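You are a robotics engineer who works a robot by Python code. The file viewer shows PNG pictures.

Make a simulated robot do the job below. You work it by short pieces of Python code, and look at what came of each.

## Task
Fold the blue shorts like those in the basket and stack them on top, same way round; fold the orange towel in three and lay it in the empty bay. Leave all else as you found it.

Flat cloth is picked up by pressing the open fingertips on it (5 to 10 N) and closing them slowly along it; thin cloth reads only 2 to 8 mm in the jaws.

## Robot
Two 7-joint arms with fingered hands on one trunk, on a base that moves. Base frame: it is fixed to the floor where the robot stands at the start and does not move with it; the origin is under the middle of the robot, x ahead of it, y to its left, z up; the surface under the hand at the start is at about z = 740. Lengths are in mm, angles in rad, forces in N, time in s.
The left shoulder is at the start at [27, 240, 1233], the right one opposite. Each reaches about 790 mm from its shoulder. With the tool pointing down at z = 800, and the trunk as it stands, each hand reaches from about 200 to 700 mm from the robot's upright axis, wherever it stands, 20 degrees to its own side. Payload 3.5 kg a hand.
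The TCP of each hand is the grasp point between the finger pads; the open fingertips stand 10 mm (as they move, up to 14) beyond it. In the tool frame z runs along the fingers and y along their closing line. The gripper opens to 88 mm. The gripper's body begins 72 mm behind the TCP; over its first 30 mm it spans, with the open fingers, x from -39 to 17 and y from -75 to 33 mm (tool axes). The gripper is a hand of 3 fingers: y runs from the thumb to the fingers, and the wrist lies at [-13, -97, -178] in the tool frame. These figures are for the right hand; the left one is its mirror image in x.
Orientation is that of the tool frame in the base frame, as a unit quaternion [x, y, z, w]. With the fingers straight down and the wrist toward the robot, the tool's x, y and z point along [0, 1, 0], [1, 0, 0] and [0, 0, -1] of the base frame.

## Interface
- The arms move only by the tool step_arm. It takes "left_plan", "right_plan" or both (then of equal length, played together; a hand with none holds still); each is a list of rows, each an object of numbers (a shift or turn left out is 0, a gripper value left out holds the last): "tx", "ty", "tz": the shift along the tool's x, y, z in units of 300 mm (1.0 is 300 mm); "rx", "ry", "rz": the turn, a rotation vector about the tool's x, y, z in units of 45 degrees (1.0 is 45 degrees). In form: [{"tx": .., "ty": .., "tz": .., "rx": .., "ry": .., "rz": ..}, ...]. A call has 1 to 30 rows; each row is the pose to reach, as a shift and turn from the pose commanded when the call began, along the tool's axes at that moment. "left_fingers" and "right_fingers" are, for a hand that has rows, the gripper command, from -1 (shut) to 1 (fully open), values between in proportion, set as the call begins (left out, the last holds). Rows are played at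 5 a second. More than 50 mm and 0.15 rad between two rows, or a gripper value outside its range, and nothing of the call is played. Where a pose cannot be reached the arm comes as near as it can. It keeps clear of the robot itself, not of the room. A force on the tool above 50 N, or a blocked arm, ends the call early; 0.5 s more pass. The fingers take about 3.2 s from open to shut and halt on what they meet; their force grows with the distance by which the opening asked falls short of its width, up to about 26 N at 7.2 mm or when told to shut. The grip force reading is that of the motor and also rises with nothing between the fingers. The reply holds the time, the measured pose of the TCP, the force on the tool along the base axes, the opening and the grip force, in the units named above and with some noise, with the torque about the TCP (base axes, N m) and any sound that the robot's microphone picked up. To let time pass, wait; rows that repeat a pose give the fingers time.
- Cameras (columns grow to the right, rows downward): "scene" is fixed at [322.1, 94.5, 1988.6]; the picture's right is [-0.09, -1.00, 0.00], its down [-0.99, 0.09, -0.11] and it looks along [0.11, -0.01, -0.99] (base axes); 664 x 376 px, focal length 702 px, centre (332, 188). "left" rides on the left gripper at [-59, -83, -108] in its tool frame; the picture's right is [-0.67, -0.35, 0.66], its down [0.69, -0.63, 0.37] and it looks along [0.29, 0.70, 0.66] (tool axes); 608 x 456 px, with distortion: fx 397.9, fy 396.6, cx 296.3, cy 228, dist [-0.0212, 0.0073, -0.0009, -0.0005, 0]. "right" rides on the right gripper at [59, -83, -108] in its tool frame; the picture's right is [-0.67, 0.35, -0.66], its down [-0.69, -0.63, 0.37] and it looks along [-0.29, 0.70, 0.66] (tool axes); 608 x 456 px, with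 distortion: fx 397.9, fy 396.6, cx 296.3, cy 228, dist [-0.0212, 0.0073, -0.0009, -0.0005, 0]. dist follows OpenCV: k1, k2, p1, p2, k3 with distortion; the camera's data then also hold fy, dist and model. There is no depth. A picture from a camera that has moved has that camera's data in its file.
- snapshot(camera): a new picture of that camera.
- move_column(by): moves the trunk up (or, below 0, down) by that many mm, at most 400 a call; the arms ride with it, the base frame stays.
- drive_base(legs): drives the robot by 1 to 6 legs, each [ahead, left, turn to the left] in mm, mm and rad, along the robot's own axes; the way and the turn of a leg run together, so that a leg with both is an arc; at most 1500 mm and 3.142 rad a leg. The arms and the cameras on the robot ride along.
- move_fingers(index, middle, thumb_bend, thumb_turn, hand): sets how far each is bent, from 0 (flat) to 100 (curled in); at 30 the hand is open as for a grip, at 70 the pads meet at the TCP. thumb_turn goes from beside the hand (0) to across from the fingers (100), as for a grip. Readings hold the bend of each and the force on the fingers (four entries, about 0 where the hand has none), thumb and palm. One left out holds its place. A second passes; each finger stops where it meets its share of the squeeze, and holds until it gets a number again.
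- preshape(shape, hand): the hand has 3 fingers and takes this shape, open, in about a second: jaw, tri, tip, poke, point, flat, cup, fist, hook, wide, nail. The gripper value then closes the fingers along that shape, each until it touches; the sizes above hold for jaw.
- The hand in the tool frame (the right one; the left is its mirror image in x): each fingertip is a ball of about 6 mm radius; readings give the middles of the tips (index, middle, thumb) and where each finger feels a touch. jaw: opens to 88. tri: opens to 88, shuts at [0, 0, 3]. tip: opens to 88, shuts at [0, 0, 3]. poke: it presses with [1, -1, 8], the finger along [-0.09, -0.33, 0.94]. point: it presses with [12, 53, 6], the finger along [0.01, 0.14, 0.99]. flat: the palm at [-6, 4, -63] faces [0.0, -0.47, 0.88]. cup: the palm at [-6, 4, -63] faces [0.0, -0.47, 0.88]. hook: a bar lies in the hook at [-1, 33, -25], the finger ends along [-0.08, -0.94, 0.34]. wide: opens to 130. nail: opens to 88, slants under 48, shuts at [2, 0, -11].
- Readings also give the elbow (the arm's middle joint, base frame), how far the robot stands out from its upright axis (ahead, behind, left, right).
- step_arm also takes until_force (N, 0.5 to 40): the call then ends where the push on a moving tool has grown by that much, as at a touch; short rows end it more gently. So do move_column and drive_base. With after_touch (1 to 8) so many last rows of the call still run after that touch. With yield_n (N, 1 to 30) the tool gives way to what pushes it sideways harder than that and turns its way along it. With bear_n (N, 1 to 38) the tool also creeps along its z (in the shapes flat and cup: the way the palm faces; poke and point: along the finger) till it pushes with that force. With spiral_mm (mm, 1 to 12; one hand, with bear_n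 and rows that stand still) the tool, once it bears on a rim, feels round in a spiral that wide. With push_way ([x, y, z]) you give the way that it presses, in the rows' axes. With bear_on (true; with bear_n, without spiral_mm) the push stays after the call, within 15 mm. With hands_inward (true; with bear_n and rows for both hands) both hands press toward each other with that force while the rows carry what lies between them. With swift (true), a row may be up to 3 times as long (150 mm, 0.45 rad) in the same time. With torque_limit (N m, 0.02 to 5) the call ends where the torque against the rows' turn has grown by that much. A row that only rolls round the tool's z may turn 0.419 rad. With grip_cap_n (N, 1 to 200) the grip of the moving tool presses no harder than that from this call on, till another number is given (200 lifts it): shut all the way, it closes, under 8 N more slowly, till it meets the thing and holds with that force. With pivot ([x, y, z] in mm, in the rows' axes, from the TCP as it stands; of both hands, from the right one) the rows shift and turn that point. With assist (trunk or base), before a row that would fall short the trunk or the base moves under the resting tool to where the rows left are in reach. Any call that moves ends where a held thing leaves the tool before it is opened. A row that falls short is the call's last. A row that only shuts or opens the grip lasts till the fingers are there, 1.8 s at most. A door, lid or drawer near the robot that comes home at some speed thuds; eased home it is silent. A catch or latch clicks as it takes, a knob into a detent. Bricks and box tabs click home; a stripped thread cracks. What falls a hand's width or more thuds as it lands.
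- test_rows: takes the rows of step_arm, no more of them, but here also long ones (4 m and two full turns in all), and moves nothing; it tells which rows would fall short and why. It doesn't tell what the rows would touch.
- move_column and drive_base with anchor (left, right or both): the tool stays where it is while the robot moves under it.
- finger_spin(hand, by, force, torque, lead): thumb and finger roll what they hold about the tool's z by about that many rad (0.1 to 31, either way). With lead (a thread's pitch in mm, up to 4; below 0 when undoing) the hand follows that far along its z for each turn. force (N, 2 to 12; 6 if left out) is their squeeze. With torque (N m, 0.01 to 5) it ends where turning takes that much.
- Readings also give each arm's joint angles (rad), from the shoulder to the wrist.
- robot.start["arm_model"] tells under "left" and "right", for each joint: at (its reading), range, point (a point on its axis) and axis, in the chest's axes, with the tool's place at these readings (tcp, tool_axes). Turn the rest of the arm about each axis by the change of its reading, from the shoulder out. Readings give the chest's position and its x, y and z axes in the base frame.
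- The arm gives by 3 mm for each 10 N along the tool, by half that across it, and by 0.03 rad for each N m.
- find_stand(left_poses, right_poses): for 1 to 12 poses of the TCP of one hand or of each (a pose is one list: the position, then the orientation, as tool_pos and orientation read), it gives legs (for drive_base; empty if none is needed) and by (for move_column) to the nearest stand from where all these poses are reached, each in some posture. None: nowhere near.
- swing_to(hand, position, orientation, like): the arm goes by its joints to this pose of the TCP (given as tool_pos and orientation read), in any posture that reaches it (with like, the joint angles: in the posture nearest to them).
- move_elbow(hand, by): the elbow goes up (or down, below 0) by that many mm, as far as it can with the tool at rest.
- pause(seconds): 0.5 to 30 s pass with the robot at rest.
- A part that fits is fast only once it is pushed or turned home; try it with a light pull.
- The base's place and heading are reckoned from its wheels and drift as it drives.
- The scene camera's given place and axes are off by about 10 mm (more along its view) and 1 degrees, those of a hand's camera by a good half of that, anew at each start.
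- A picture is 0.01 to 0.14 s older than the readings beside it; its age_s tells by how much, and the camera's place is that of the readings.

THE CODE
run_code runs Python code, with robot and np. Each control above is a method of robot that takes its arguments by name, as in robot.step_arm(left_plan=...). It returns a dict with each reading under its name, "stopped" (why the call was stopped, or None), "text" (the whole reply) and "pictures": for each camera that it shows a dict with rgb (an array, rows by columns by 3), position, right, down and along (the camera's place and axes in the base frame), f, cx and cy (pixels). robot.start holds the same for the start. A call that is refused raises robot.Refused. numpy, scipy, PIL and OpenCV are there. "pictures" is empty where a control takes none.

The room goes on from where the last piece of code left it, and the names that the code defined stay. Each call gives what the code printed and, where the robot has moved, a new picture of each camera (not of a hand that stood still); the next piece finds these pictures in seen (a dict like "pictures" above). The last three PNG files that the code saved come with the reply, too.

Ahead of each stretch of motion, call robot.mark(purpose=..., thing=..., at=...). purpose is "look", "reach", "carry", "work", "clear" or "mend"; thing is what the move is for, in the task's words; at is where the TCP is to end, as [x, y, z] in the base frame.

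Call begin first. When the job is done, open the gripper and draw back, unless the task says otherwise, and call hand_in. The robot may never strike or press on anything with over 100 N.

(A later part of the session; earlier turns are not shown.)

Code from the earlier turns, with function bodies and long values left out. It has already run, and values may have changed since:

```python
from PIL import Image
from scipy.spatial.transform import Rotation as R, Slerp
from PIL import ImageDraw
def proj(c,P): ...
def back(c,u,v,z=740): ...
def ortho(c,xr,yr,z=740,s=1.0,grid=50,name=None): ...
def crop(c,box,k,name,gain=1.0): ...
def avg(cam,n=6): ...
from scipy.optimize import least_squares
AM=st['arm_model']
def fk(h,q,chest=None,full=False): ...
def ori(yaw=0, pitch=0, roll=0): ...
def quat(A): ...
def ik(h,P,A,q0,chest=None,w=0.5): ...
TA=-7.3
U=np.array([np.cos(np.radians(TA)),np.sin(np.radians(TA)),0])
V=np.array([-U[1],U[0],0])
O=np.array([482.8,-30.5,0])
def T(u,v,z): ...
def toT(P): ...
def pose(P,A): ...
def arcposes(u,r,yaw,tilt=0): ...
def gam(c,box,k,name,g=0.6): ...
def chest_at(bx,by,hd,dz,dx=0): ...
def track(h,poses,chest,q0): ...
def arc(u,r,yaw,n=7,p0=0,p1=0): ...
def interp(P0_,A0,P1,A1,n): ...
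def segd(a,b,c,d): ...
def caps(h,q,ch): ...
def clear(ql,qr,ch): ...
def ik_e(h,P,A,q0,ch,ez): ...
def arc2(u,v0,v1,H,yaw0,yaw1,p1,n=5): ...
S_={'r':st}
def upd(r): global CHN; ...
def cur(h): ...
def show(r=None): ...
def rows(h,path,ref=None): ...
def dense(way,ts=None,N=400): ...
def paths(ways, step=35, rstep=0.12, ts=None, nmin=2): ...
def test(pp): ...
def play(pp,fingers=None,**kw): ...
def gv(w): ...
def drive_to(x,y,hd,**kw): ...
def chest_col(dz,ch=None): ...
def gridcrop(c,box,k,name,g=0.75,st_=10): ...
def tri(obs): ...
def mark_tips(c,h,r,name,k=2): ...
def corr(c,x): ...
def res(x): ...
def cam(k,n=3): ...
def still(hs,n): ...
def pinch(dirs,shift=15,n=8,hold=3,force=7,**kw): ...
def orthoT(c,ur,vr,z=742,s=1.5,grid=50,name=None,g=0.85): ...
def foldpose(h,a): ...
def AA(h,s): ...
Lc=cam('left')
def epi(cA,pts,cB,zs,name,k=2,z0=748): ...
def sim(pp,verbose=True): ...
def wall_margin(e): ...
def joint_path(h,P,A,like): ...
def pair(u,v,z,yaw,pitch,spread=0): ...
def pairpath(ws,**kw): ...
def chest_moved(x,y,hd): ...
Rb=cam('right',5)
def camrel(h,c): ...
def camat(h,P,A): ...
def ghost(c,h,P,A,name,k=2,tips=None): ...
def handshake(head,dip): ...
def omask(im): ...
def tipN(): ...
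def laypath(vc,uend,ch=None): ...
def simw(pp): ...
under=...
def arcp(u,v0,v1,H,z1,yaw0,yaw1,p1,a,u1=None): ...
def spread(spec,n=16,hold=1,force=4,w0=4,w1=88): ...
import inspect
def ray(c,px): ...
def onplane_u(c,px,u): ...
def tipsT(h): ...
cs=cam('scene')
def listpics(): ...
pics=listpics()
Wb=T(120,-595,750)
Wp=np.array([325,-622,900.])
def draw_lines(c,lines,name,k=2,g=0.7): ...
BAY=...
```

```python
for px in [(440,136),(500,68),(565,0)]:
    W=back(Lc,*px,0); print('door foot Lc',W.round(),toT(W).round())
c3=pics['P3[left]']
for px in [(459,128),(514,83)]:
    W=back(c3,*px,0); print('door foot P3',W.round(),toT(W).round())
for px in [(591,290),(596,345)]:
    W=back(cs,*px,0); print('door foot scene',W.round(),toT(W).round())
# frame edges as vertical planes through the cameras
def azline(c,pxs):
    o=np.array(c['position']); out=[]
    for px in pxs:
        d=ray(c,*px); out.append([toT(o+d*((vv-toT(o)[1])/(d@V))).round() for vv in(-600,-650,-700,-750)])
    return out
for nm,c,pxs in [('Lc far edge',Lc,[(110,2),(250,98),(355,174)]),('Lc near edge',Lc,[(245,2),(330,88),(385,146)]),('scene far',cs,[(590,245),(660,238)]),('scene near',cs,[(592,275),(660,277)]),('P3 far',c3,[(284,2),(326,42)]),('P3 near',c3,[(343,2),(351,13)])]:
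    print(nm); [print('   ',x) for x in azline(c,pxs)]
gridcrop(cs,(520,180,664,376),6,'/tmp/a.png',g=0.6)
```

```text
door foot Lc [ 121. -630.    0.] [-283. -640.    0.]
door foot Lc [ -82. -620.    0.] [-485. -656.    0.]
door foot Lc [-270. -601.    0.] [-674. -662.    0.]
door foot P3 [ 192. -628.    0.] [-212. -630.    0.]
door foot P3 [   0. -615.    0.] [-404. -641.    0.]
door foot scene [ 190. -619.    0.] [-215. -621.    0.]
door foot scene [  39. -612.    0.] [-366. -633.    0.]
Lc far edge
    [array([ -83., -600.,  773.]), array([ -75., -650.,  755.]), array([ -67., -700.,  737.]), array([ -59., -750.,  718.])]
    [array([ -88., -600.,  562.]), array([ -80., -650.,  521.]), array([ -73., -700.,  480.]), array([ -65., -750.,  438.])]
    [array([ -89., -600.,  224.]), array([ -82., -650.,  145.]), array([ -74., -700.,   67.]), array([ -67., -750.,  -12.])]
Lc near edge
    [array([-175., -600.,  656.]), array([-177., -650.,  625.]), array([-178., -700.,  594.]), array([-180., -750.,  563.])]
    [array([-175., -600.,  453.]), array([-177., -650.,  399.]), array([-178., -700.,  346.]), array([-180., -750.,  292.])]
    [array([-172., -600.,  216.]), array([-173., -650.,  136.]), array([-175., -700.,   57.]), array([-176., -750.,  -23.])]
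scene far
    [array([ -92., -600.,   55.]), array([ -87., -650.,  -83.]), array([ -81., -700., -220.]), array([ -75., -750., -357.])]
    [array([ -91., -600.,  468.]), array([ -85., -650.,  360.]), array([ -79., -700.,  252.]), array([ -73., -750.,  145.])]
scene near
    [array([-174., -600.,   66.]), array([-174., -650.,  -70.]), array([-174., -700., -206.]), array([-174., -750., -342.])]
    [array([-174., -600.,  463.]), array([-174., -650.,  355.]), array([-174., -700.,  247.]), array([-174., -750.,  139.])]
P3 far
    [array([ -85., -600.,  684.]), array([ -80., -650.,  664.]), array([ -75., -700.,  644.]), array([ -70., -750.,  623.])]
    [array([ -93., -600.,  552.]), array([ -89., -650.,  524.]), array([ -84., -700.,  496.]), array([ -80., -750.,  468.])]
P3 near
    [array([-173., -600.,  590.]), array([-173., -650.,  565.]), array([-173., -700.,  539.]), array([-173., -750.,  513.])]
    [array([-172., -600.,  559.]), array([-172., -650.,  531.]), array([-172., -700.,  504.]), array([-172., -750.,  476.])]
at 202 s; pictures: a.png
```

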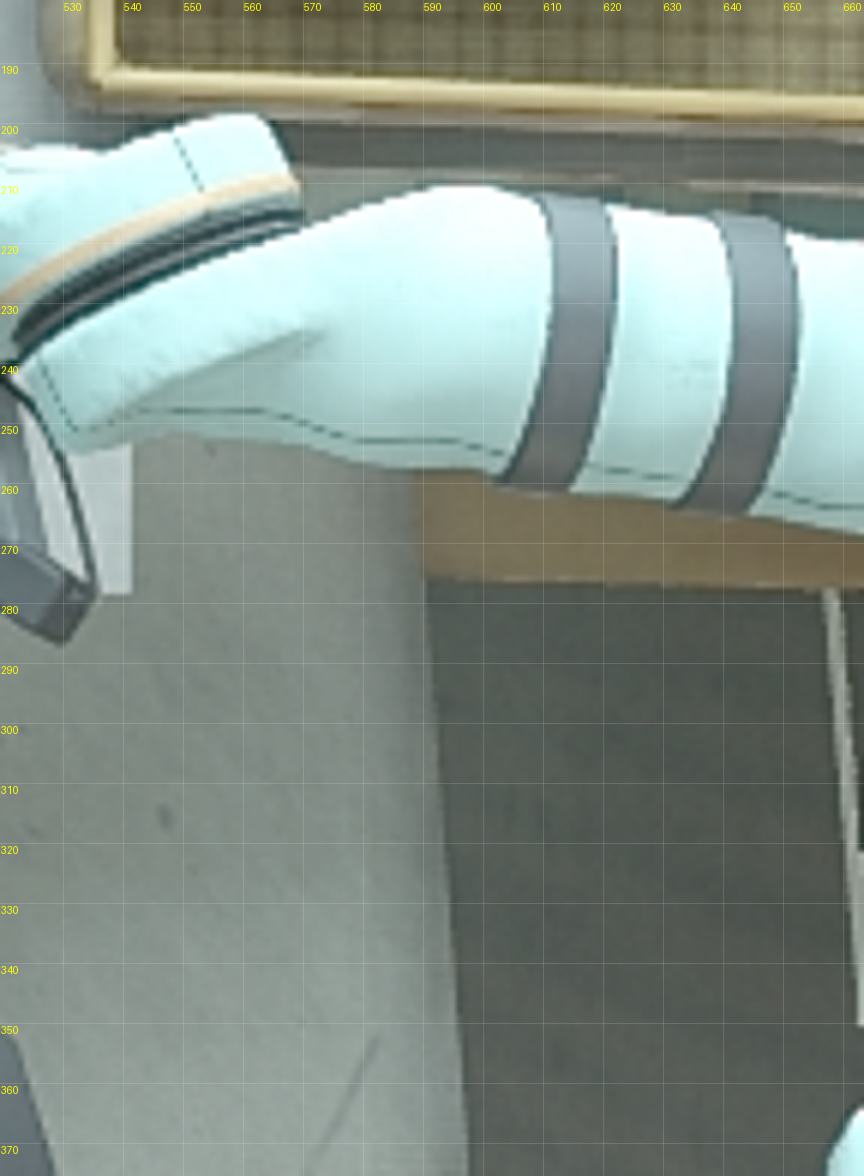

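```python
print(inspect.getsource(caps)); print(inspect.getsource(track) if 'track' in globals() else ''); print(np.round(AM['right']['range'],2))
def post_margin(q,ch,h='right'):
    m=1e9
    for a,b,r_ in caps(h,q,ch):
        for s in np.linspace(0,1,7):
            p=toT(a+(b-a)*s); du=max(p[0]+88,0); dv=p[1]+610
            d=np.hypot(du,max(dv,0)) if (du>0 or dv>0) else max(dv,p[0]+88)
            m=min(m,d-r_,p[1]+700-r_)
    return m
qr=np.array(S_['r']['right_joint angles'])
print('shoulder',fk('right',qr,CHN,True)[2].round(),post_margin(qr,CHN))
for yaw in (8,0,-8):
  for roll in (0,):
    q=qr.copy()
    pp=paths({'right':[(T(-110,-90,810),ori(TA+36,0,roll/2)),(T(-102,-50,790),ori(TA+yaw,0,roll)),(T(-102,-50,765),ori(TA+yaw,0,roll))]})
    pm=[]
    for P,A in pp['right']:
        q,e=ik('right',P,A,q,CHN); pm.append(post_margin(q,CHN))
    print(yaw,roll,q.round(2),round(e,1),fk('right',q,CHN,True)[2][3].round(),round(min(pm)))
print(ori(0,0,20)@np.array([-13,-97,-178.]))
```

```text
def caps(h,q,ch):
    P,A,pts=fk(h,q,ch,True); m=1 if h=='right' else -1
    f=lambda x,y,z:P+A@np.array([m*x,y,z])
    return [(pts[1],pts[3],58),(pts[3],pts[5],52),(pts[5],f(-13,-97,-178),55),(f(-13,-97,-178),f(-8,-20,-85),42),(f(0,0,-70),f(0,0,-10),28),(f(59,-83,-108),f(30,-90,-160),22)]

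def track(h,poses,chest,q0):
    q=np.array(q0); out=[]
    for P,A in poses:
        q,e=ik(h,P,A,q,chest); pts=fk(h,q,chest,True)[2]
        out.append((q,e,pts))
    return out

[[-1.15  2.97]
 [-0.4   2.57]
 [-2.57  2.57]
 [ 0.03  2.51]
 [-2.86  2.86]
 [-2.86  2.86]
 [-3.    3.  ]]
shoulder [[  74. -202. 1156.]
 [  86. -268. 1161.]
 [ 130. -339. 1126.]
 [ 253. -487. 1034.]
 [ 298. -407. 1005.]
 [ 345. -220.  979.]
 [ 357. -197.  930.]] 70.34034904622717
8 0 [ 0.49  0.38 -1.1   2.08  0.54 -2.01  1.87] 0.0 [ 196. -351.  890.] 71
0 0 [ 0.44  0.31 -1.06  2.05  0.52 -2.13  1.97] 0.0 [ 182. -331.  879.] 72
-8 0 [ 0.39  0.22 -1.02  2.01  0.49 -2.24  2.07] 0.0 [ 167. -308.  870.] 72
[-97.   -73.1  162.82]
at 202 s; pictures: none, as the robot has not moved
```

```python
def placeway(yaw=-8,vc=-585,rl=20):
    return [(T(215,vc,1020),ori(TA+yaw,35,0)),(T(215,vc,950),ori(TA+yaw,35,0)),(T(170,vc,900),ori(TA+yaw,32,3)),(T(120,vc,840),ori(TA+yaw,25,10)),(T(74,vc,778),ori(TA+yaw,12,rl)),(T(39,vc,770),ori(TA+yaw,3,rl)),(T(50,vc+40,900),ori(TA+yaw-10,5,rl))]
def interp_way(w,n=4):
    out=[]
    for (P0,A0),(P1,A1) in zip(w[:-1],w[1:]):
        rv=R.from_matrix(A1@A0.T).as_rotvec()
        for s in np.arange(n)/n: out.append((P0+(P1-P0)*s,R.from_rotvec(rv*s).as_matrix()@A0))
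    return out+[w[-1]]
qpick=np.array([0.44,0.31,-1.06,2.05,0.52,-2.13,1.97])
for st in [(30,-31,-3),(25,-100,-10),(25,-100,-25),(30,-150,-7),(30,-150,-20),(30,-150,-35),(30,-190,-20),(30,-190,-35),(30,-220,-45)]:
    ch,mv=chest_moved(*st)
    q=qpick.copy()
    pre=[mv(T(-102,-50,765),ori(TA,0)),mv(T(-60,-50,900),ori(TA,20)),mv(T(0,-60,1020),ori(TA,35))]
    for P,A in interp_way(pre+[placeway()[0]],5): q,e=ik('right',P,A,q,ch)
    es=[];pm=[];q6=[];q4=[]
    for P,A in interp_way(placeway()):
        q,e=ik('right',P,A,q,ch); es.append(e); pm.append(post_margin(q,ch)); q6.append(q[5]); q4.append(q[3])
    print(st,'err',round(max(es),1),'post',round(min(pm)),int(np.argmin(pm)),'q6',np.round([min(q6),max(q6)],1),'q4',np.round([min(q4),max(q4)],1),'elb',toT(fk('right',q,ch,True)[2][3]).round())
```

```text
(30, -31, -3) err 0.0 post -69 20 q6 [-0.4  0.4] q4 [1.2 1.7] elb [-290. -567. 1247.]
(25, -100, -10) err 0.0 post -102 24 q6 [-0.7  0.1] q4 [1.4 1.9] elb [-311. -654. 1204.]
(25, -100, -25) err 0.0 post -86 24 q6 [-0.6  0.3] q4 [1.1 1.7] elb [-311. -638. 1212.]
(30, -150, -7) err 0.0 post -155 23 q6 [-0.8 -0.2] q4 [1.6 2.1] elb [-308. -707. 1169.]
(30, -150, -20) err 0.0 post -153 24 q6 [-0.8 -0.2] q4 [1.4 1.9] elb [-321. -705. 1142.]
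(30, -150, -35) err 0.0 post -117 24 q6 [-0.6  0.2] q4 [0.9 1.6] elb [-312. -669. 1194.]
(30, -190, -20) err 0.0 post -186 24 q6 [-0.9 -0.4] q4 [1.5 2. ] elb [-312. -738. 1106.]
(30, -190, -35) err 0.0 post -162 24 q6 [-0.8 -0.2] q4 [1.1 1.7] elb [-319. -714. 1132.]
(30, -220, -45) err 0.0 post -152 24 q6 [-0.6  0. ] q4 [0.8 1.6] elb [-311. -704. 1168.]
at 202 s; pictures: none, as the robot has not moved
```

```python
def ik_elb(h,P,A,q0,ch,ez):
    rg=np.array(AM[h]['range']); q0=np.clip(q0,rg[:,0]+.04,rg[:,1]-.04)
    def f(q):
        p,a,pts=fk(h,q,ch,True); return np.r_[p-P,300*R.from_matrix(a@A.T).as_rotvec(),0.05*(pts[3][2]-ez),0.1*(q-q0)]
    r=least_squares(f,q0,bounds=(rg[:,0]+.03,rg[:,1]-.03),max_nfev=80)
    return r.x,np.linalg.norm(r.fun[:6])
q0=np.array([0.9,0.5,-0.3,1.4,0.3,-0.8,0.3])
for st in [(30,-31,-3),(30,-31,-20),(25,-80,-20)]:
  ch,mv=chest_moved(*st); print('stand',st)
  for nm,(P,A) in [('A',placeway()[0]),('B',placeway()[1]),('C r20',placeway()[4]),('D r20',placeway()[5]),('D y-30 r0',(T(39,-585,770),ori(TA-30,3,0))),('D y-20 r10',(T(39,-585,770),ori(TA-20,3,10)))]:
    o=[]; q=q0.copy()
    for ez in (900,950,1000,1050,1100):
        q,e=ik_elb('right',P,A,q,ch,ez); el=toT(fk('right',q,ch,True)[2][3])
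        o.append(f'{el.round().astype(int)} m{post_margin(q,ch):.0f} q6 {q[5]:.1f} q4 {q[3]:.1f}'+(f' E{e:.0f}' if e>1 else ''))
    print('  ',nm,' | '.join(o))
```

```text
stand (30, -31, -3)
   A [-172 -425  973] m50 q6 -1.2 q4 1.4 | [-171 -425  973] m50 q6 -1.2 q4 1.4 | [-116 -353 1000] m70 q6 -1.4 q4 1.4 | [ -82 -316 1050] m72 q6 -1.5 q4 1.4 | [ -64 -302 1100] m72 q6 -1.4 q4 1.4
   B [-188 -414  950] m50 q6 -1.0 q4 1.3 | [-194 -421  950] m47 q6 -1.0 q4 1.3 | [-245 -514 1000] m12 q6 -0.6 q4 1.3 | [-252 -545 1050] m-1 q6 -0.4 q4 1.3 | [-247 -559 1100] m-8 q6 -0.3 q4 1.3
   C r20 [-253 -423  913] m-45 q6 -1.5 q4 1.1 | [-314 -502  950] m-58 q6 -1.0 q4 1.1 | [-321 -542 1000] m-65 q6 -0.7 q4 1.1 | [-307 -564 1050] m-68 q6 -0.4 q4 1.1 | [-296 -568 1071] m-66 q6 -0.4 q4 1.1
   D r20 [-259 -422  910] m-48 q6 -1.7 q4 1.2 | [-327 -505  950] m-61 q6 -1.2 q4 1.2 | [-336 -545 1000] m-68 q6 -0.9 q4 1.2 | [-324 -568 1050] m-72 q6 -0.6 q4 1.2 | [-295 -576 1100] m-73 q6 -0.4 q4 1.2
   D y-30 r0 [-325 -442  900] m18 q6 -1.3 q4 1.6 | [-344 -508  950] m18 q6 -1.2 q4 1.5 | [-341 -546 1000] m6 q6 -1.0 q4 1.5 | [-324 -568 1050] m-16 q6 -0.9 q4 1.6 | [-297 -576 1100] m-24 q6 -0.8 q4 1.6
   D y-20 r10 [-317 -439  900] m-31 q6 -1.3 q4 1.5 | [-351 -509  950] m-31 q6 -1.0 q4 1.4 | [-352 -547 1000] m-31 q6 -0.8 q4 1.4 | [-339 -570 1050] m-31 q6 -0.6 q4 1.4 | [-312 -579 1100] m-31 q6 -0.4 q4 1.5
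stand (30, -31, -20)
   A [-202 -434 1019] m42 q6 -1.0 q4 1.0 | [-202 -434 1019] m42 q6 -1.0 q4 1.0 | [-202 -435 1019] m42 q6 -1.0 q4 1.0 | [-239 -505 1050] m16 q6 -0.7 q4 1.0 | [-251 -536 1100] m4 q6 -0.5 q4 1.0
   B [-212 -429  999] m42 q6 -0.8 q4 0.9 | [-212 -429  999] m42 q6 -0.8 q4 0.9 | [-218 -439 1000] m39 q6 -0.8 q4 0.9 | [-247 -512 1050] m12 q6 -0.4 q4 0.9 | [-244 -530 1100] m7 q6 -0.2 q4 0.9
   C r20 [-275 -447  949] m-49 q6 -1.3 q4 0.9 | [-284 -457  950] m-51 q6 -1.2 q4 0.9 | [-315 -528 1000] m-63 q6 -0.7 q4 0.9 | [-302 -550 1050] m-66 q6 -0.5 q4 0.9 | [-297 -551 1059] m-66 q6 -0.5 q4 0.9
   D r20 [-284 -445  941] m-51 q6 -1.5 q4 1.0 | [-312 -481  950] m-57 q6 -1.3 q4 0.9 | [-332 -537 1000] m-67 q6 -0.9 q4 0.9 | [-322 -559 1050] m-70 q6 -0.6 q4 1.0 | [-300 -563 1087] m-71 q6 -0.5 q4 1.0
   D y-30 r0 [-299 -390  905] m18 q6 -1.3 q4 1.3 | [-343 -499  950] m18 q6 -1.2 q4 1.3 | [-341 -540 1000] m12 q6 -1.0 q4 1.3 | [-325 -561 1050] m-9 q6 -0.9 q4 1.3 | [-298 -565 1100] m-13 q6 -0.7 q4 1.3
   D y-20 r10 [-299 -411  913] m-31 q6 -1.3 q4 1.2 | [-348 -501  950] m-31 q6 -1.0 q4 1.2 | [-352 -544 1000] m-31 q6 -0.8 q4 1.2 | [-339 -566 1050] m-31 q6 -0.6 q4 1.2 | [-312 -571 1100] m-31 q6 -0.3 q4 1.2
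stand (25, -80, -20)
   A [-204 -458  995] m35 q6 -1.0 q4 1.2 | [-204 -458  995] m35 q6 -1.0 q4 1.2 | [-220 -493 1000] m22 q6 -0.9 q4 1.2 | [-247 -563 1050] m-11 q6 -0.7 q4 1.2 | [-253 -587 1100] m-35 q6 -0.5 q4 1.2
   B [-219 -452  973] m35 q6 -0.8 q4 1.1 | [-218 -452  973] m35 q6 -0.8 q4 1.1 | [-247 -527 1000] m8 q6 -0.6 q4 1.1 | [-253 -568 1050] m-16 q6 -0.4 q4 1.1 | [-247 -583 1100] m-31 q6 -0.3 q4 1.1
   C r20 [-291 -463  919] m-52 q6 -1.3 q4 1.1 | [-332 -543  950] m-65 q6 -0.9 q4 1.1 | [-334 -587 1000] m-72 q6 -0.6 q4 1.1 | [-316 -607 1050] m-70 q6 -0.3 q4 1.1 | [-300 -609 1078] m-71 q6 -0.2 q4 1.1
   D r20 [-299 -462  913] m-54 q6 -1.5 q4 1.2 | [-347 -550  950] m-69 q6 -1.1 q4 1.2 | [-349 -593 1000] m-76 q6 -0.8 q4 1.2 | [-334 -614 1050] m-80 q6 -0.5 q4 1.2 | [-304 -618 1100] m-77 q6 -0.3 q4 1.2
   D y-30 r0 [-334 -469  900] m18 q6 -1.4 q4 1.5 | [-346 -550  950] m2 q6 -1.2 q4 1.5 | [-337 -588 1000] m-36 q6 -1.1 q4 1.5 | [-318 -607 1050] m-55 q6 -1.0 q4 1.5 | [-290 -611 1100] m-59 q6 -0.9 q4 1.5
   D y-20 r10 [-333 -469  900] m-31 q6 -1.3 q4 1.4 | [-360 -556  950] m-31 q6 -1.0 q4 1.4 | [-356 -595 1000] m-43 q6 -0.8 q4 1.4 | [-338 -616 1050] m-64 q6 -0.6 q4 1.4 | [-310 -621 1100] m-69 q6 -0.4 q4 1.4
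at 202 s; pictures: none, as the robot has not moved
```

```python
def placeway(yaw=-8,vc=-585,rl=-20,p0=25):
    return [(T(215,vc,1020),ori(TA+yaw,p0,0)),(T(215,vc,950),ori(TA+yaw,p0,0)),(T(170,vc,900),ori(TA+yaw,p0-4,rl*0.3)),(T(120,vc,840),ori(TA+yaw,p0-10,rl*0.7)),(T(74,vc,778),ori(TA+yaw,8,rl)),(T(39,vc,770),ori(TA+yaw,2,rl)),(T(50,vc+40,900),ori(TA+yaw-15,5,rl))]
for st in [(30,-31,-3),(30,-31,-15),(25,-70,-10)]:
  ch,mv=chest_moved(*st); print('stand',st)
  for yaw,rl in [(-8,-20),(-12,-20),(-8,-28)]:
    w=placeway(yaw,rl=rl)
    for ez in (980,1020):
        q,e=ik_elb('right',*w[0],np.array([0.9,0.5,-0.3,1.4,0.3,-0.8,0.3]),ch,ez); o=[]
        for i,(P,A) in enumerate(interp_way(w)):
            q,e=ik('right',P,A,q,ch)
            if i%4==0: o.append(f'{toT(fk("right",q,ch,True)[2][3]).round().astype(int)} m{post_margin(q,ch):.0f} {q[5]:.1f}'+(f' E{e:.0f}' if e>1 else ''))
        print('  ',yaw,rl,ez,' | '.join(o))
```

```text
stand (30, -31, -3)
   -8 -20 980 [-154 -432  999] m57 -1.4 | [-172 -424  972] m55 -1.2 | [-210 -413  933] m50 -1.2 | [-252 -398  901] m50 -1.2 | [-286 -385  883] m48 -1.2 | [-301 -384  879] m38 -1.3 | [-228 -330  893] m108 -1.8
   -8 -20 1020 [-197 -496 1020] m24 -1.2 | [-209 -485  992] m29 -1.0 | [-250 -484  960] m27 -1.0 | [-289 -475  933] m38 -1.1 | [-319 -464  916] m48 -1.1 | [-337 -469  916] m38 -1.2 | [-274 -430  908] m107 -1.9
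   -12 -20 980 [-153 -426  995] m65 -1.4 | [-173 -420  967] m63 -1.2 | [-210 -409  930] m59 -1.2 | [-250 -394  900] m60 -1.2 | [-284 -382  883] m57 -1.2 | [-298 -381  878] m46 -1.3 | [-224 -326  895] m114 -1.8
   -12 -20 1020 [-200 -498 1020] m29 -1.2 | [-213 -488  992] m33 -1.0 | [-252 -487  962] m33 -1.0 | [-289 -479  937] m45 -1.1 | [-317 -469  920] m53 -1.1 | [-335 -474  921] m46 -1.3 | [-271 -433  911] m111 -2.0
   -8 -28 980 [-154 -432  999] m57 -1.4 | [-172 -424  972] m55 -1.2 | [-211 -410  931] m56 -1.2 | [-253 -391  898] m65 -1.2 | [-289 -375  879] m70 -1.1 | [-305 -373  874] m61 -1.3 | [-228 -316  891] m123 -1.7
   -8 -28 1020 [-197 -496 1020] m24 -1.2 | [-209 -485  992] m29 -1.0 | [-250 -481  958] m33 -1.0 | [-288 -467  928] m53 -1.1 | [-317 -453  909] m69 -1.1 | [-336 -457  908] m61 -1.2 | [-264 -406  899] m123 -1.9
stand (30, -31, -15)
   -8 -20 980 [-176 -438 1032] m51 -1.2 | [-190 -434 1006] m49 -1.0 | [-225 -423  959] m48 -1.1 | [-263 -408  921] m50 -1.1 | [-295 -396  899] m48 -1.1 | [-309 -394  892] m38 -1.3 | [-248 -340  911] m108 -1.7
   -8 -20 1020 [-176 -438 1032] m51 -1.2 | [-190 -434 1006] m49 -1.0 | [-225 -423  959] m48 -1.1 | [-263 -408  921] m50 -1.1 | [-295 -397  899] m48 -1.1 | [-309 -394  892] m38 -1.3 | [-248 -340  911] m108 -1.7
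   -12 -20 980 [-176 -432 1027] m59 -1.2 | [-191 -428 1001] m57 -1.0 | [-225 -417  956] m56 -1.1 | [-261 -403  920] m59 -1.1 | [-292 -392  899] m57 -1.1 | [-305 -390  892] m46 -1.3 | [-243 -335  913] m114 -1.7
   -12 -20 1020 [-176 -432 1027] m59 -1.2 | [-191 -429 1001] m57 -1.0 | [-225 -418  956] m56 -1.1 | [-261 -403  921] m59 -1.1 | [-292 -393  899] m57 -1.1 | [-306 -390  892] m46 -1.3 | [-244 -335  913] m114 -1.7
   -8 -28 980 [-176 -438 1032] m51 -1.2 | [-190 -434 1006] m49 -1.0 | [-225 -420  956] m53 -1.1 | [-264 -401  917] m65 -1.1 | [-297 -387  895] m70 -1.1 | [-312 -383  887] m61 -1.2 | [-247 -327  909] m123 -1.7
   -8 -28 1020 [-176 -438 1032] m51 -1.2 | [-190 -434 1006] m49 -1.0 | [-226 -420  956] m53 -1.1 | [-264 -401  918] m65 -1.1 | [-297 -387  895] m70 -1.1 | [-312 -384  887] m61 -1.2 | [-247 -327  909] m123 -1.7
stand (25, -70, -10)
   -8 -20 980 [-167 -455  998] m48 -1.4 | [-187 -450  971] m46 -1.2 | [-224 -439  932] m43 -1.2 | [-265 -424  901] m47 -1.2 | [-299 -413  882] m48 -1.2 | [-313 -409  877] m38 -1.3 | [-243 -350  898] m108 -1.8
   -8 -20 1020 [-204 -525 1020] m9 -1.2 | [-218 -516  993] m13 -1.0 | [-257 -516  960] m16 -1.1 | [-295 -509  932] m32 -1.1 | [-324 -500  914] m42 -1.2 | [-342 -504  913] m38 -1.3 | [-275 -452  907] m100 -2.0
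   -12 -20 980 [-167 -450  995] m56 -1.4 | [-188 -446  967] m53 -1.2 | [-224 -434  930] m52 -1.2 | [-263 -420  900] m56 -1.2 | [-296 -410  882] m57 -1.2 | [-310 -406  877] m46 -1.4 | [-240 -346  900] m114 -1.8
   -12 -20 1020 [-205 -526 1020] m14 -1.2 | [-220 -518  993] m18 -1.0 | [-257 -518  962] m22 -1.1 | [-292 -511  935] m37 -1.2 | [-320 -503  918] m48 -1.2 | [-338 -508  916] m44 -1.3 | [-271 -454  910] m98 -2.0
   -8 -28 980 [-167 -455  998] m48 -1.4 | [-187 -450  971] m46 -1.2 | [-224 -436  930] m49 -1.2 | [-266 -418  898] m62 -1.2 | [-301 -404  879] m70 -1.1 | [-316 -400  873] m61 -1.3 | [-244 -339  897] m123 -1.7
   -8 -28 1020 [-204 -525 1020] m9 -1.2 | [-218 -516  993] m13 -1.0 | [-256 -513  958] m22 -1.1 | [-292 -501  928] m45 -1.2 | [-320 -490  909] m62 -1.2 | [-339 -493  906] m59 -1.3 | [-268 -432  902] m120 -2.0
at 202 s; pictures: none, as the robot has not moved
```

```python
Ppick=T(-103,-50,765); Apick=ori(TA+3)
for Pl,Al in [(T(-10,130,950),ori(TA-75,8)),(T(20,120,950),ori(TA-80,10)),(T(0,130,930),ori(TA-70,15))]:
    ways={'left':[(T(62,-90,850),ori(TA-70,11)),(T(40,20,920),ori(TA-72,10)),(Pl,Al)],
          'right':[(T(-104,-125,812),ori(TA+58,-3)),(T(-105,-85,820),ori(TA+28,0)),(Ppick+[0,0,32],Apick)]}
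    pp=paths(ways,step=32); simw(pp)
    c=camat('left',Pl,Al)
    print([np.round(proj(c,W)) for W in (Ppick,T(-155,-50,750),T(30,-50,850),T(30,-50,1000),T(250,-595,780),T(0,-595,780),T(215,-585,1020))])
print(test(pp))
```

```text
rows 12 wall [242.  25.  25.] door [ 74.  71. 231.] arms 63 ikerr 0.0 
  end [ 0.8  1.  -0.5  1.9  2.  -1.4 -0.2] [ 290.  419. 1042.] [ 0.5  0.3 -1.   2.1  0.6 -2.2  2. ] [ 191. -331.  883.]
[array([518., 150.]), array([589., 121.]), array([331., 188.]), array([183.,  72.]), array([242.,  95.]), array([329.,   6.]), array([151.,  -1.])]
rows 12 wall [242.  48.  48.] door [ 74.  71. 231.] arms 63 ikerr 0.0 
  end [ 0.8  0.9 -0.5  1.8  2.1 -1.5 -0.3] [ 313.  394. 1036.] [ 0.5  0.3 -1.   2.1  0.6 -2.2  2. ] [ 191. -331.  883.]
[array([544., 146.]), array([615., 113.]), array([353., 192.]), array([202.,  69.]), array([242., 121.]), array([327.,  31.]), array([151.,  29.])]
rows 12 wall [242.  29.  29.] door [ 74.  71. 231.] arms 63 ikerr 0.0 
  end [ 0.6  0.9 -0.4  1.9  1.9 -1.3 -0.3] [ 268.  418. 1011.] [ 0.5  0.3 -1.   2.1  0.6 -2.2  2. ] [ 191. -331.  883.]
[array([575., 145.]), array([664., 114.]), array([360., 176.]), array([209.,  43.]), array([292.,  92.]), array([386.,   3.]), array([209.,  -5.])]
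every row is in reach
left fingertips at the last pose, as now bent (base frame): [[500.0, 70.0, 934.0], [514.0, 73.0, 935.0], [493.0, 125.0, 920.0]]
right fingertips at the last pose, as now bent (base frame): [[403.0, -64.0, 794.0], [402.0, -78.0, 794.0], [346.0, -65.0, 795.0]]
at 202 s; pictures: scene
```

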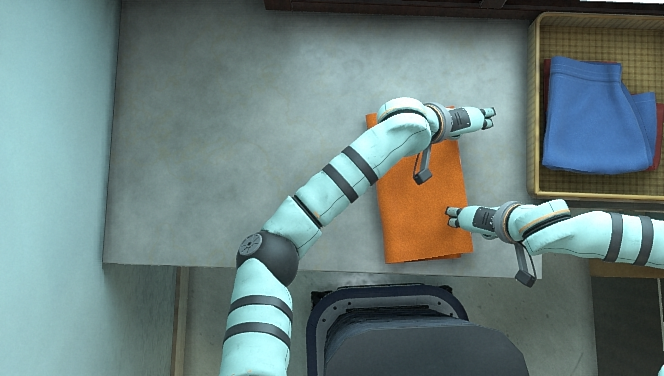

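```python
for Pl,Al in [(T(30,125,850),ori(TA-70,10)),(T(30,135,840),ori(TA-60,10)),(T(20,130,860),ori(TA-65,20)),(T(0,130,830),ori(TA-75,10))]:
    ways={'left':[(T(64,-95,825),ori(TA-70,11)),(T(48,10,850),ori(TA-70,10)),(Pl,Al)],
          'right':[(T(-104,-125,812),ori(TA+58,-3)),(T(-105,-85,820),ori(TA+28,0)),(Ppick+[0,0,32],Apick)]}
    pp=paths(ways,step=32); simw(pp)
    c=camat('left',Pl,Al)
    print([np.round(proj(c,W)) for W in (Ppick,T(-155,-50,750),T(30,-50,850),T(30,-50,1000),T(250,-595,780),T(0,-595,780),T(215,-585,1020))])
```

```text
rows 12 wall [241.  59.  59.] door [ 74.  71. 231.] arms 64 ikerr 0.0 
  end [ 0.7  0.8 -0.6  1.7  1.8 -1.2 -0.4] [283. 387. 989.] [ 0.5  0.3 -1.   2.1  0.6 -2.2  2. ] [ 191. -331.  883.]
[array([562.,  24.]), array([673., -25.]), array([303.,  74.]), array([  76., -143.]), array([248.,  33.]), array([347., -77.]), array([145., -90.])]
rows 12 wall [241.  51.  51.] door [ 74.  71. 231.] arms 64 ikerr 0.0 
  end [ 0.6  0.8 -0.6  1.8  1.6 -1.1 -0.2] [266. 396. 982.] [ 0.5  0.3 -1.   2.1  0.6 -2.2  2. ] [ 191. -331.  883.]
[array([631., -20.]), array([784., -78.]), array([329.,  23.]), array([  90., -244.]), array([291., -30.]), array([ 412., -158.]), array([ 189., -179.])]
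rows 12 wall [241.  50.  50.] door [ 74.  71. 231.] arms 64 ikerr 0.0 
  end [ 0.5  0.8 -0.4  1.8  1.8 -1.1 -0.5] [245. 400. 969.] [ 0.5  0.3 -1.   2.1  0.6 -2.2  2. ] [ 191. -331.  883.]
[array([617.,  62.]), array([747.,  13.]), array([349., 104.]), array([165., -77.]), array([320.,  61.]), array([424., -41.]), array([235., -48.])]
rows 12 wall [241.  51.  51.] door [ 74.  71. 231.] arms 64 ikerr 0.0 
  end [ 0.6  0.8 -0.6  1.7  1.9 -1.2 -0.5] [264. 396. 981.] [ 0.5  0.3 -1.   2.1  0.6 -2.2  2. ] [ 191. -331.  883.]
[array([468.,  43.]), array([557.,  -1.]), array([236.,  97.]), array([  1., -95.]), array([210.,  63.]), array([298., -41.]), array([103., -49.])]
at 202 s; pictures: none, as the robot has not moved
```

```python
Pl,Al=T(25,118,845),ori(TA-80,10)
ways={'left':[(T(64,-95,822),ori(TA-70,11)),(T(46,10,845),ori(TA-75,10)),(Pl,Al)],
      'right':[(T(-104,-125,810),ori(TA+58,-3)),(T(-105,-85,818),ori(TA+28,0)),(Ppick+[0,0,30],Apick)]}
pp=paths(ways,step=28,rstep=0.11); m=simw(pp)
assert m[0]>55 and m[1]>60
robot.mark(purpose='reach',thing='folded orange towel, near end',at=[float(x) for x in Ppick])
r=play(pp,fingers={'right':gv(70)}); show()
cs=cam('scene'); orthoT(cs,(-220,180),(-220,160),z=755,s=2.2,name='/tmp/a.png')
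under('right',Ppick,Apick,'/tmp/c.png',z=759)
print(tipsT('right'))
```

```text
rows 13 wall [242.  69.  69.] door [ 74.  71. 231.] arms 64 ikerr 0.0 
  end [ 0.7  0.8 -0.6  1.6  2.  -1.3 -0.6] [294. 375. 989.] [ 0.5  0.3 -1.   2.1  0.6 -2.2  2. ] [ 190. -331.  882.]
t 205.5 stopped None base [30.1, -30.9, -0.051] chest [43.9, -25.4, 1160.1] trunk [-237.0, 217.0]
  left [521.9, 83.0, 844.8] T [ 24. 118. 845.] F [-0.3, 1.0, -0.3] w 43.8 gf 0.1 ff [0.0, 0.0, 0.0, 0.0, 0.1, 0.0] elb [293.0, 376.0, 989.0] q [0.714, 0.777, -0.586, 1.618, 1.965, -1.347, -0.548]
  right [374.8, -67.0, 795.1] T [-102.  -50.  795.] F [0.9, -0.6, -0.7] w 69.9 gf 0.0 ff [0.1, 0.1, 0.0, 0.1, 0.0, 0.1] elb [197.0, -336.0, 887.0] q [0.49, 0.333, -1.052, 2.147, 0.654, -2.238, 2.0]
[array([-62.7, -42.6, 791.9]), array([-60.5, -56.3, 792.4]), array([-144.4,  -51.8,  793.7])]
at 206 s; pictures: scene, right, left, a.png, c.png
```

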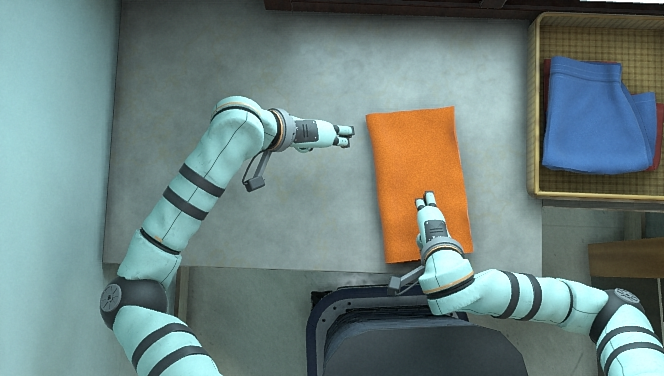

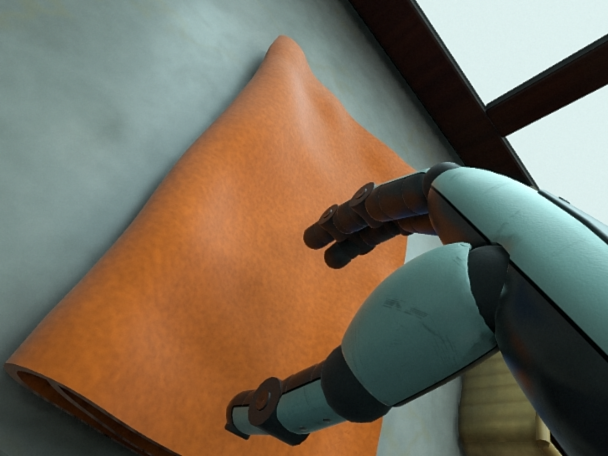

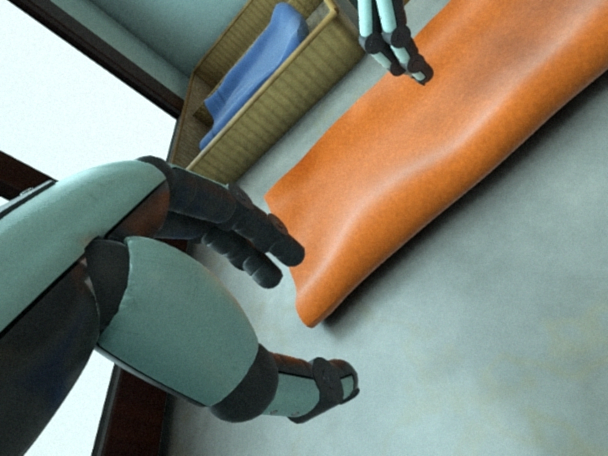

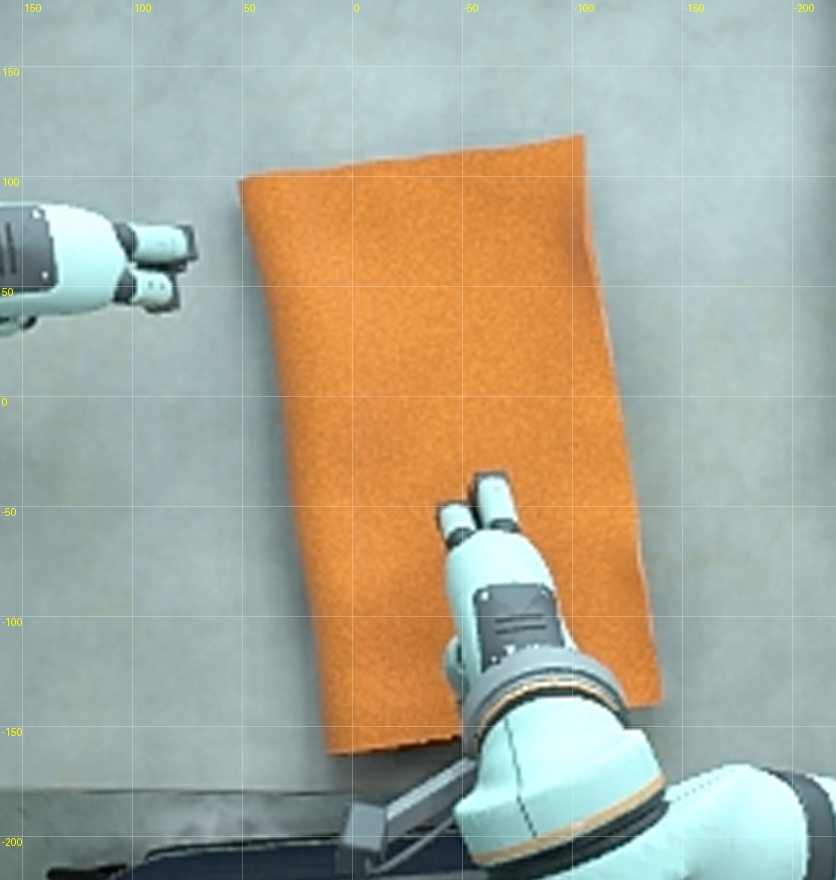

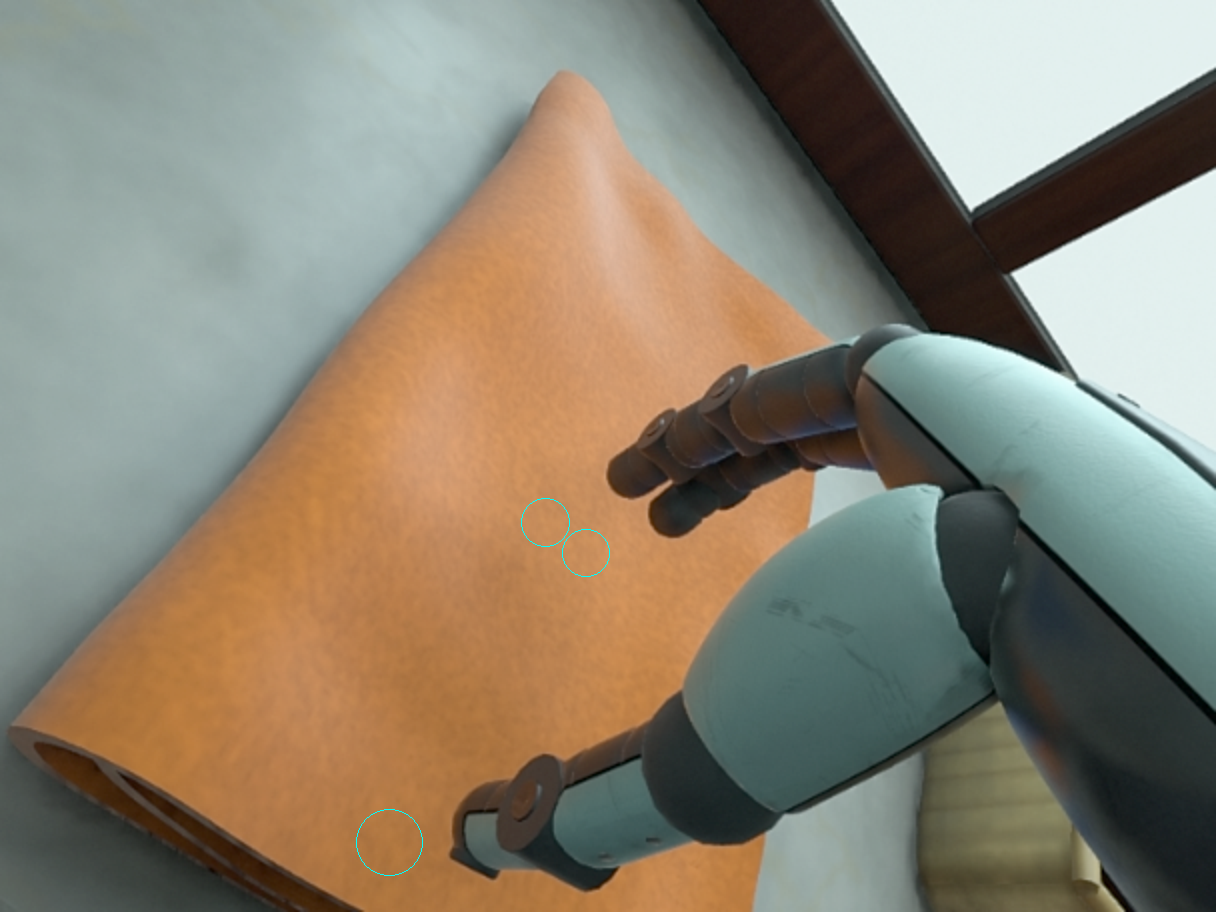

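```python
r=play(paths({'right':[(Ppick+[0,0,1],Apick)]},step=16)); show()
r=play(still(('right',),5),bear_n=8); show()
r=pinch({'right':1},shift=10,n=13,hold=3,force=8); show()
print(r['right_fingertips'],r['right_bend'])
cl=cam('left'); Image.fromarray(cl['rgb']).resize((1216,912),Image.BICUBIC).save('/tmp/b.png')
cr=cam('right'); Image.fromarray(cr['rgb']).resize((1216,912),Image.BICUBIC).save('/tmp/c.png')
```

```text
t 206.5 stopped None base [30.1, -30.9, -0.051] chest [43.9, -25.4, 1160.1] trunk [-237.0, 217.0]
  left [521.9, 83.0, 844.9] T [ 24. 118. 845.] F [-0.4, 1.1, -0.2] w 43.8 gf 0.1 ff [0.0, 0.0, 0.0, 0.0, 0.0, 0.0] elb [293.0, 376.0, 989.0] q [0.714, 0.777, -0.586, 1.618, 1.965, -1.347, -0.548]
  right [374.5, -67.4, 765.9] T [-103.  -50.  766.] F [-0.1, -0.9, 1.2] w 69.9 gf 0.1 ff [0.0, 0.0, 0.0, 0.0, 0.1, 0.0] elb [198.0, -345.0, 890.0] q [0.499, 0.368, -1.115, 2.077, 0.574, -2.101, 1.998]
t 207.9 stopped None base [30.1, -30.9, -0.051] chest [43.6, -25.3, 1160.2] trunk [-237.0, 217.0]
  left [521.8, 83.1, 844.8] T [ 24. 118. 845.] F [-0.3, 1.1, -0.2] w 43.8 gf 0.1 ff [0.1, 0.1, 0.0, 0.0, 0.0, 0.0] elb [293.0, 376.0, 989.0] q [0.714, 0.775, -0.586, 1.616, 1.965, -1.347, -0.548]
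  right [374.1, -67.0, 759.4] T [-103.  -50.  759.] F [1.9, 0.2, 5.7] w 69.7 gf 0.0 ff [0.0, 0.0, 0.0, 0.1, 0.0, 0.0] elb [197.0, -345.0, 890.0] q [0.497, 0.368, -1.126, 2.059, 0.555, -2.08, 2.0]
t 214.5 stopped None base [30.1, -30.9, -0.051] chest [42.6, -25.2, 1160.2] trunk [-237.0, 217.0]
  left [521.4, 83.1, 845.2] T [ 24. 118. 845.] F [-0.5, 1.1, -0.3] w 43.8 gf 0.1 ff [0.1, 0.1, 0.0, 0.1, 0.1, 0.0] elb [293.0, 376.0, 989.0] q [0.716, 0.775, -0.586, 1.614, 1.965, -1.349, -0.55]
  right [383.5, -67.1, 759.4] T [-94. -49. 759.] F [-2.3, 0.8, 8.5] w 0.0 gf 25.9 ff [0.0, 0.0, 0.0, 0.0, 0.1, 0.0] elb [202.0, -344.1, 892.0] q [0.515, 0.367, -1.107, 2.033, 0.569, -2.056, 1.981]
[[5.1, 0.7, 3.5], [-9.8, 2.3, 3.3], [-1.7, -19.5, 2.4]] [71.0, 71.0, 60.0, 100.0]
at 215 s; pictures: scene, right, b.png, c.png
```

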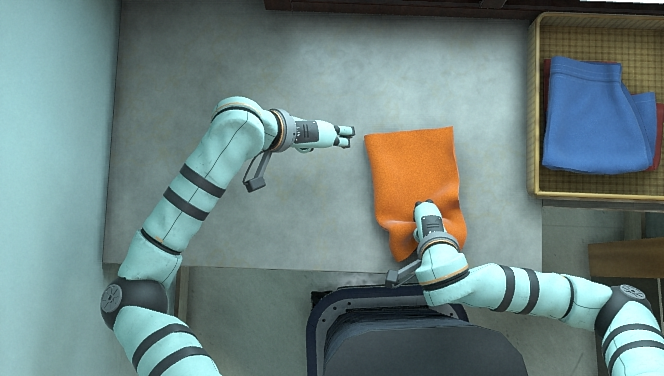

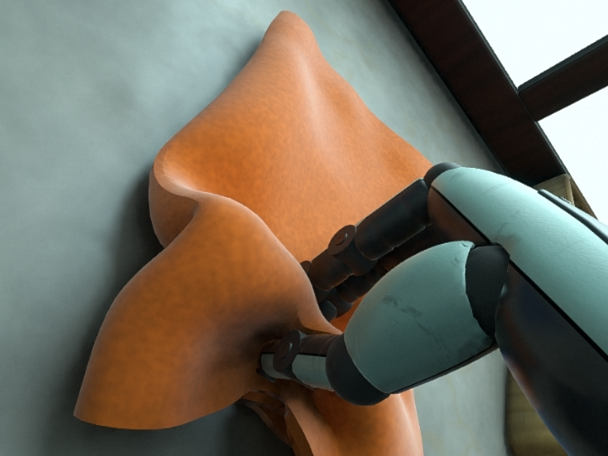

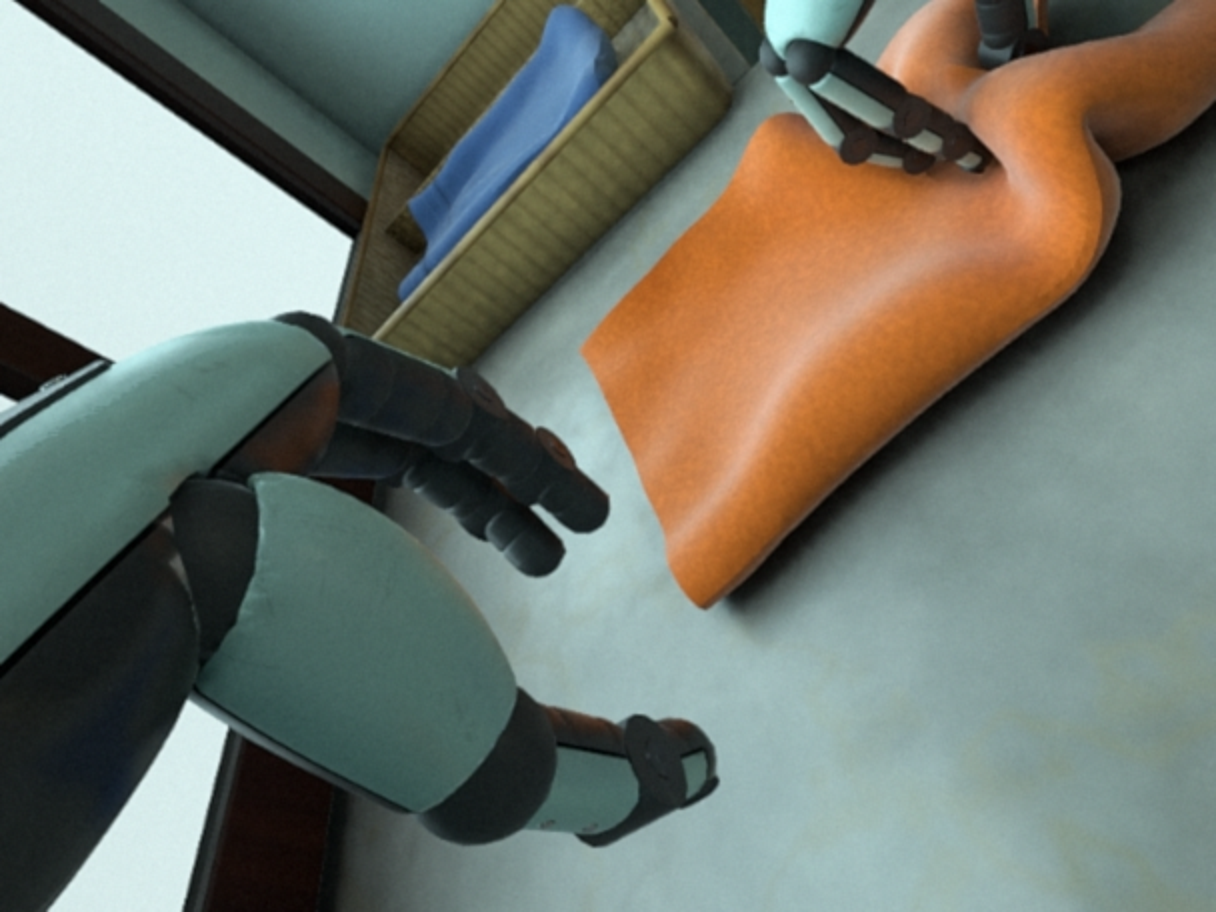

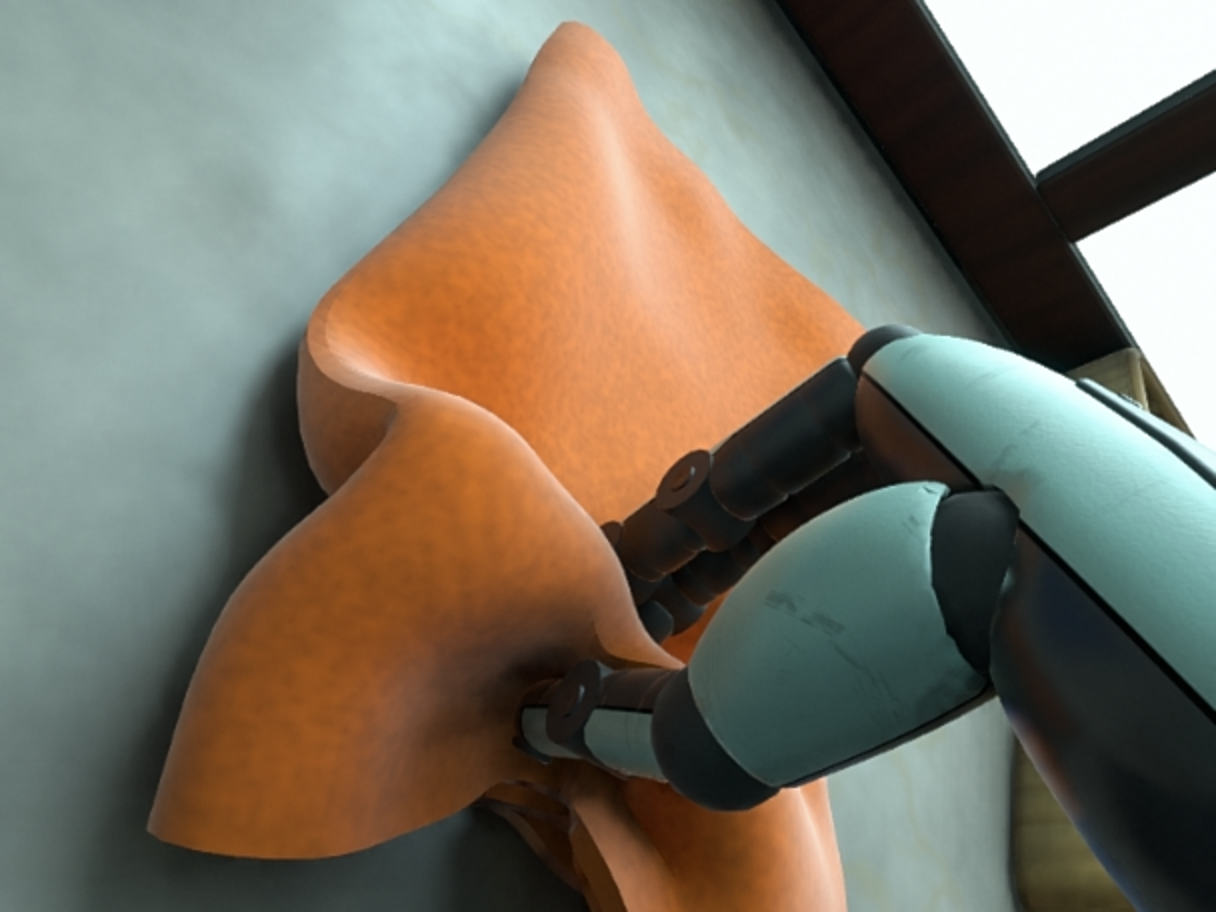

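```python
w=[(T(-88,-48,795),ori(TA+3,3)),(T(-70,-46,840),ori(TA+3,9)),(T(-48,-43,875),ori(TA+3,14))]
pp=paths({'right':w},step=20); simw(pp)
robot.mark(purpose='carry',thing='folded orange towel',at=[float(x) for x in T(74,-585,778)])
r=play(pp); show()
print(r['right_fingertips'],r['right_bend'])
cl=cam('left'); Image.fromarray(cl['rgb']).resize((1216,912),Image.BICUBIC).save('/tmp/b.png')
```

```text
rows 8 wall [68. 68. 68.] door [219. 219. 239.] arms 124 ikerr 0.0 
  end [ 0.7  0.8 -0.6  1.6  2.  -1.3 -0.6] [293. 376. 988.] [ 0.6  0.3 -1.   2.2  0.6 -2.3  1.9] [ 232. -323.  903.]
t 216.6 stopped None base [30.1, -30.9, -0.051] chest [44.0, -25.3, 1160.5] trunk [-237.0, 217.0]
  left [522.4, 83.6, 845.3] T [ 25. 118. 845.] F [-0.2, -0.3, 0.1] w 43.8 gf 0.2 ff [0.0, 0.0, 0.1, 0.0, 0.1, 0.1] elb [293.0, 376.0, 989.0] q [0.714, 0.777, -0.585, 1.616, 1.967, -1.349, -0.548]
  right [430.1, -67.7, 873.0] T [-48. -44. 873.] F [1.1, -0.1, -2.2] w 0.0 gf 26.2 ff [0.0, 0.0, 0.0, 0.0, 0.0, 0.0] elb [231.0, -325.0, 902.0] q [0.604, 0.305, -0.991, 2.203, 0.557, -2.302, 1.95]
[[6.7, 1.2, 3.1], [-8.7, 4.5, 5.4], [-2.0, -18.7, 3.2]] [70.0, 70.0, 60.0, 100.0]
at 217 s; pictures: scene, right, b.png
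```

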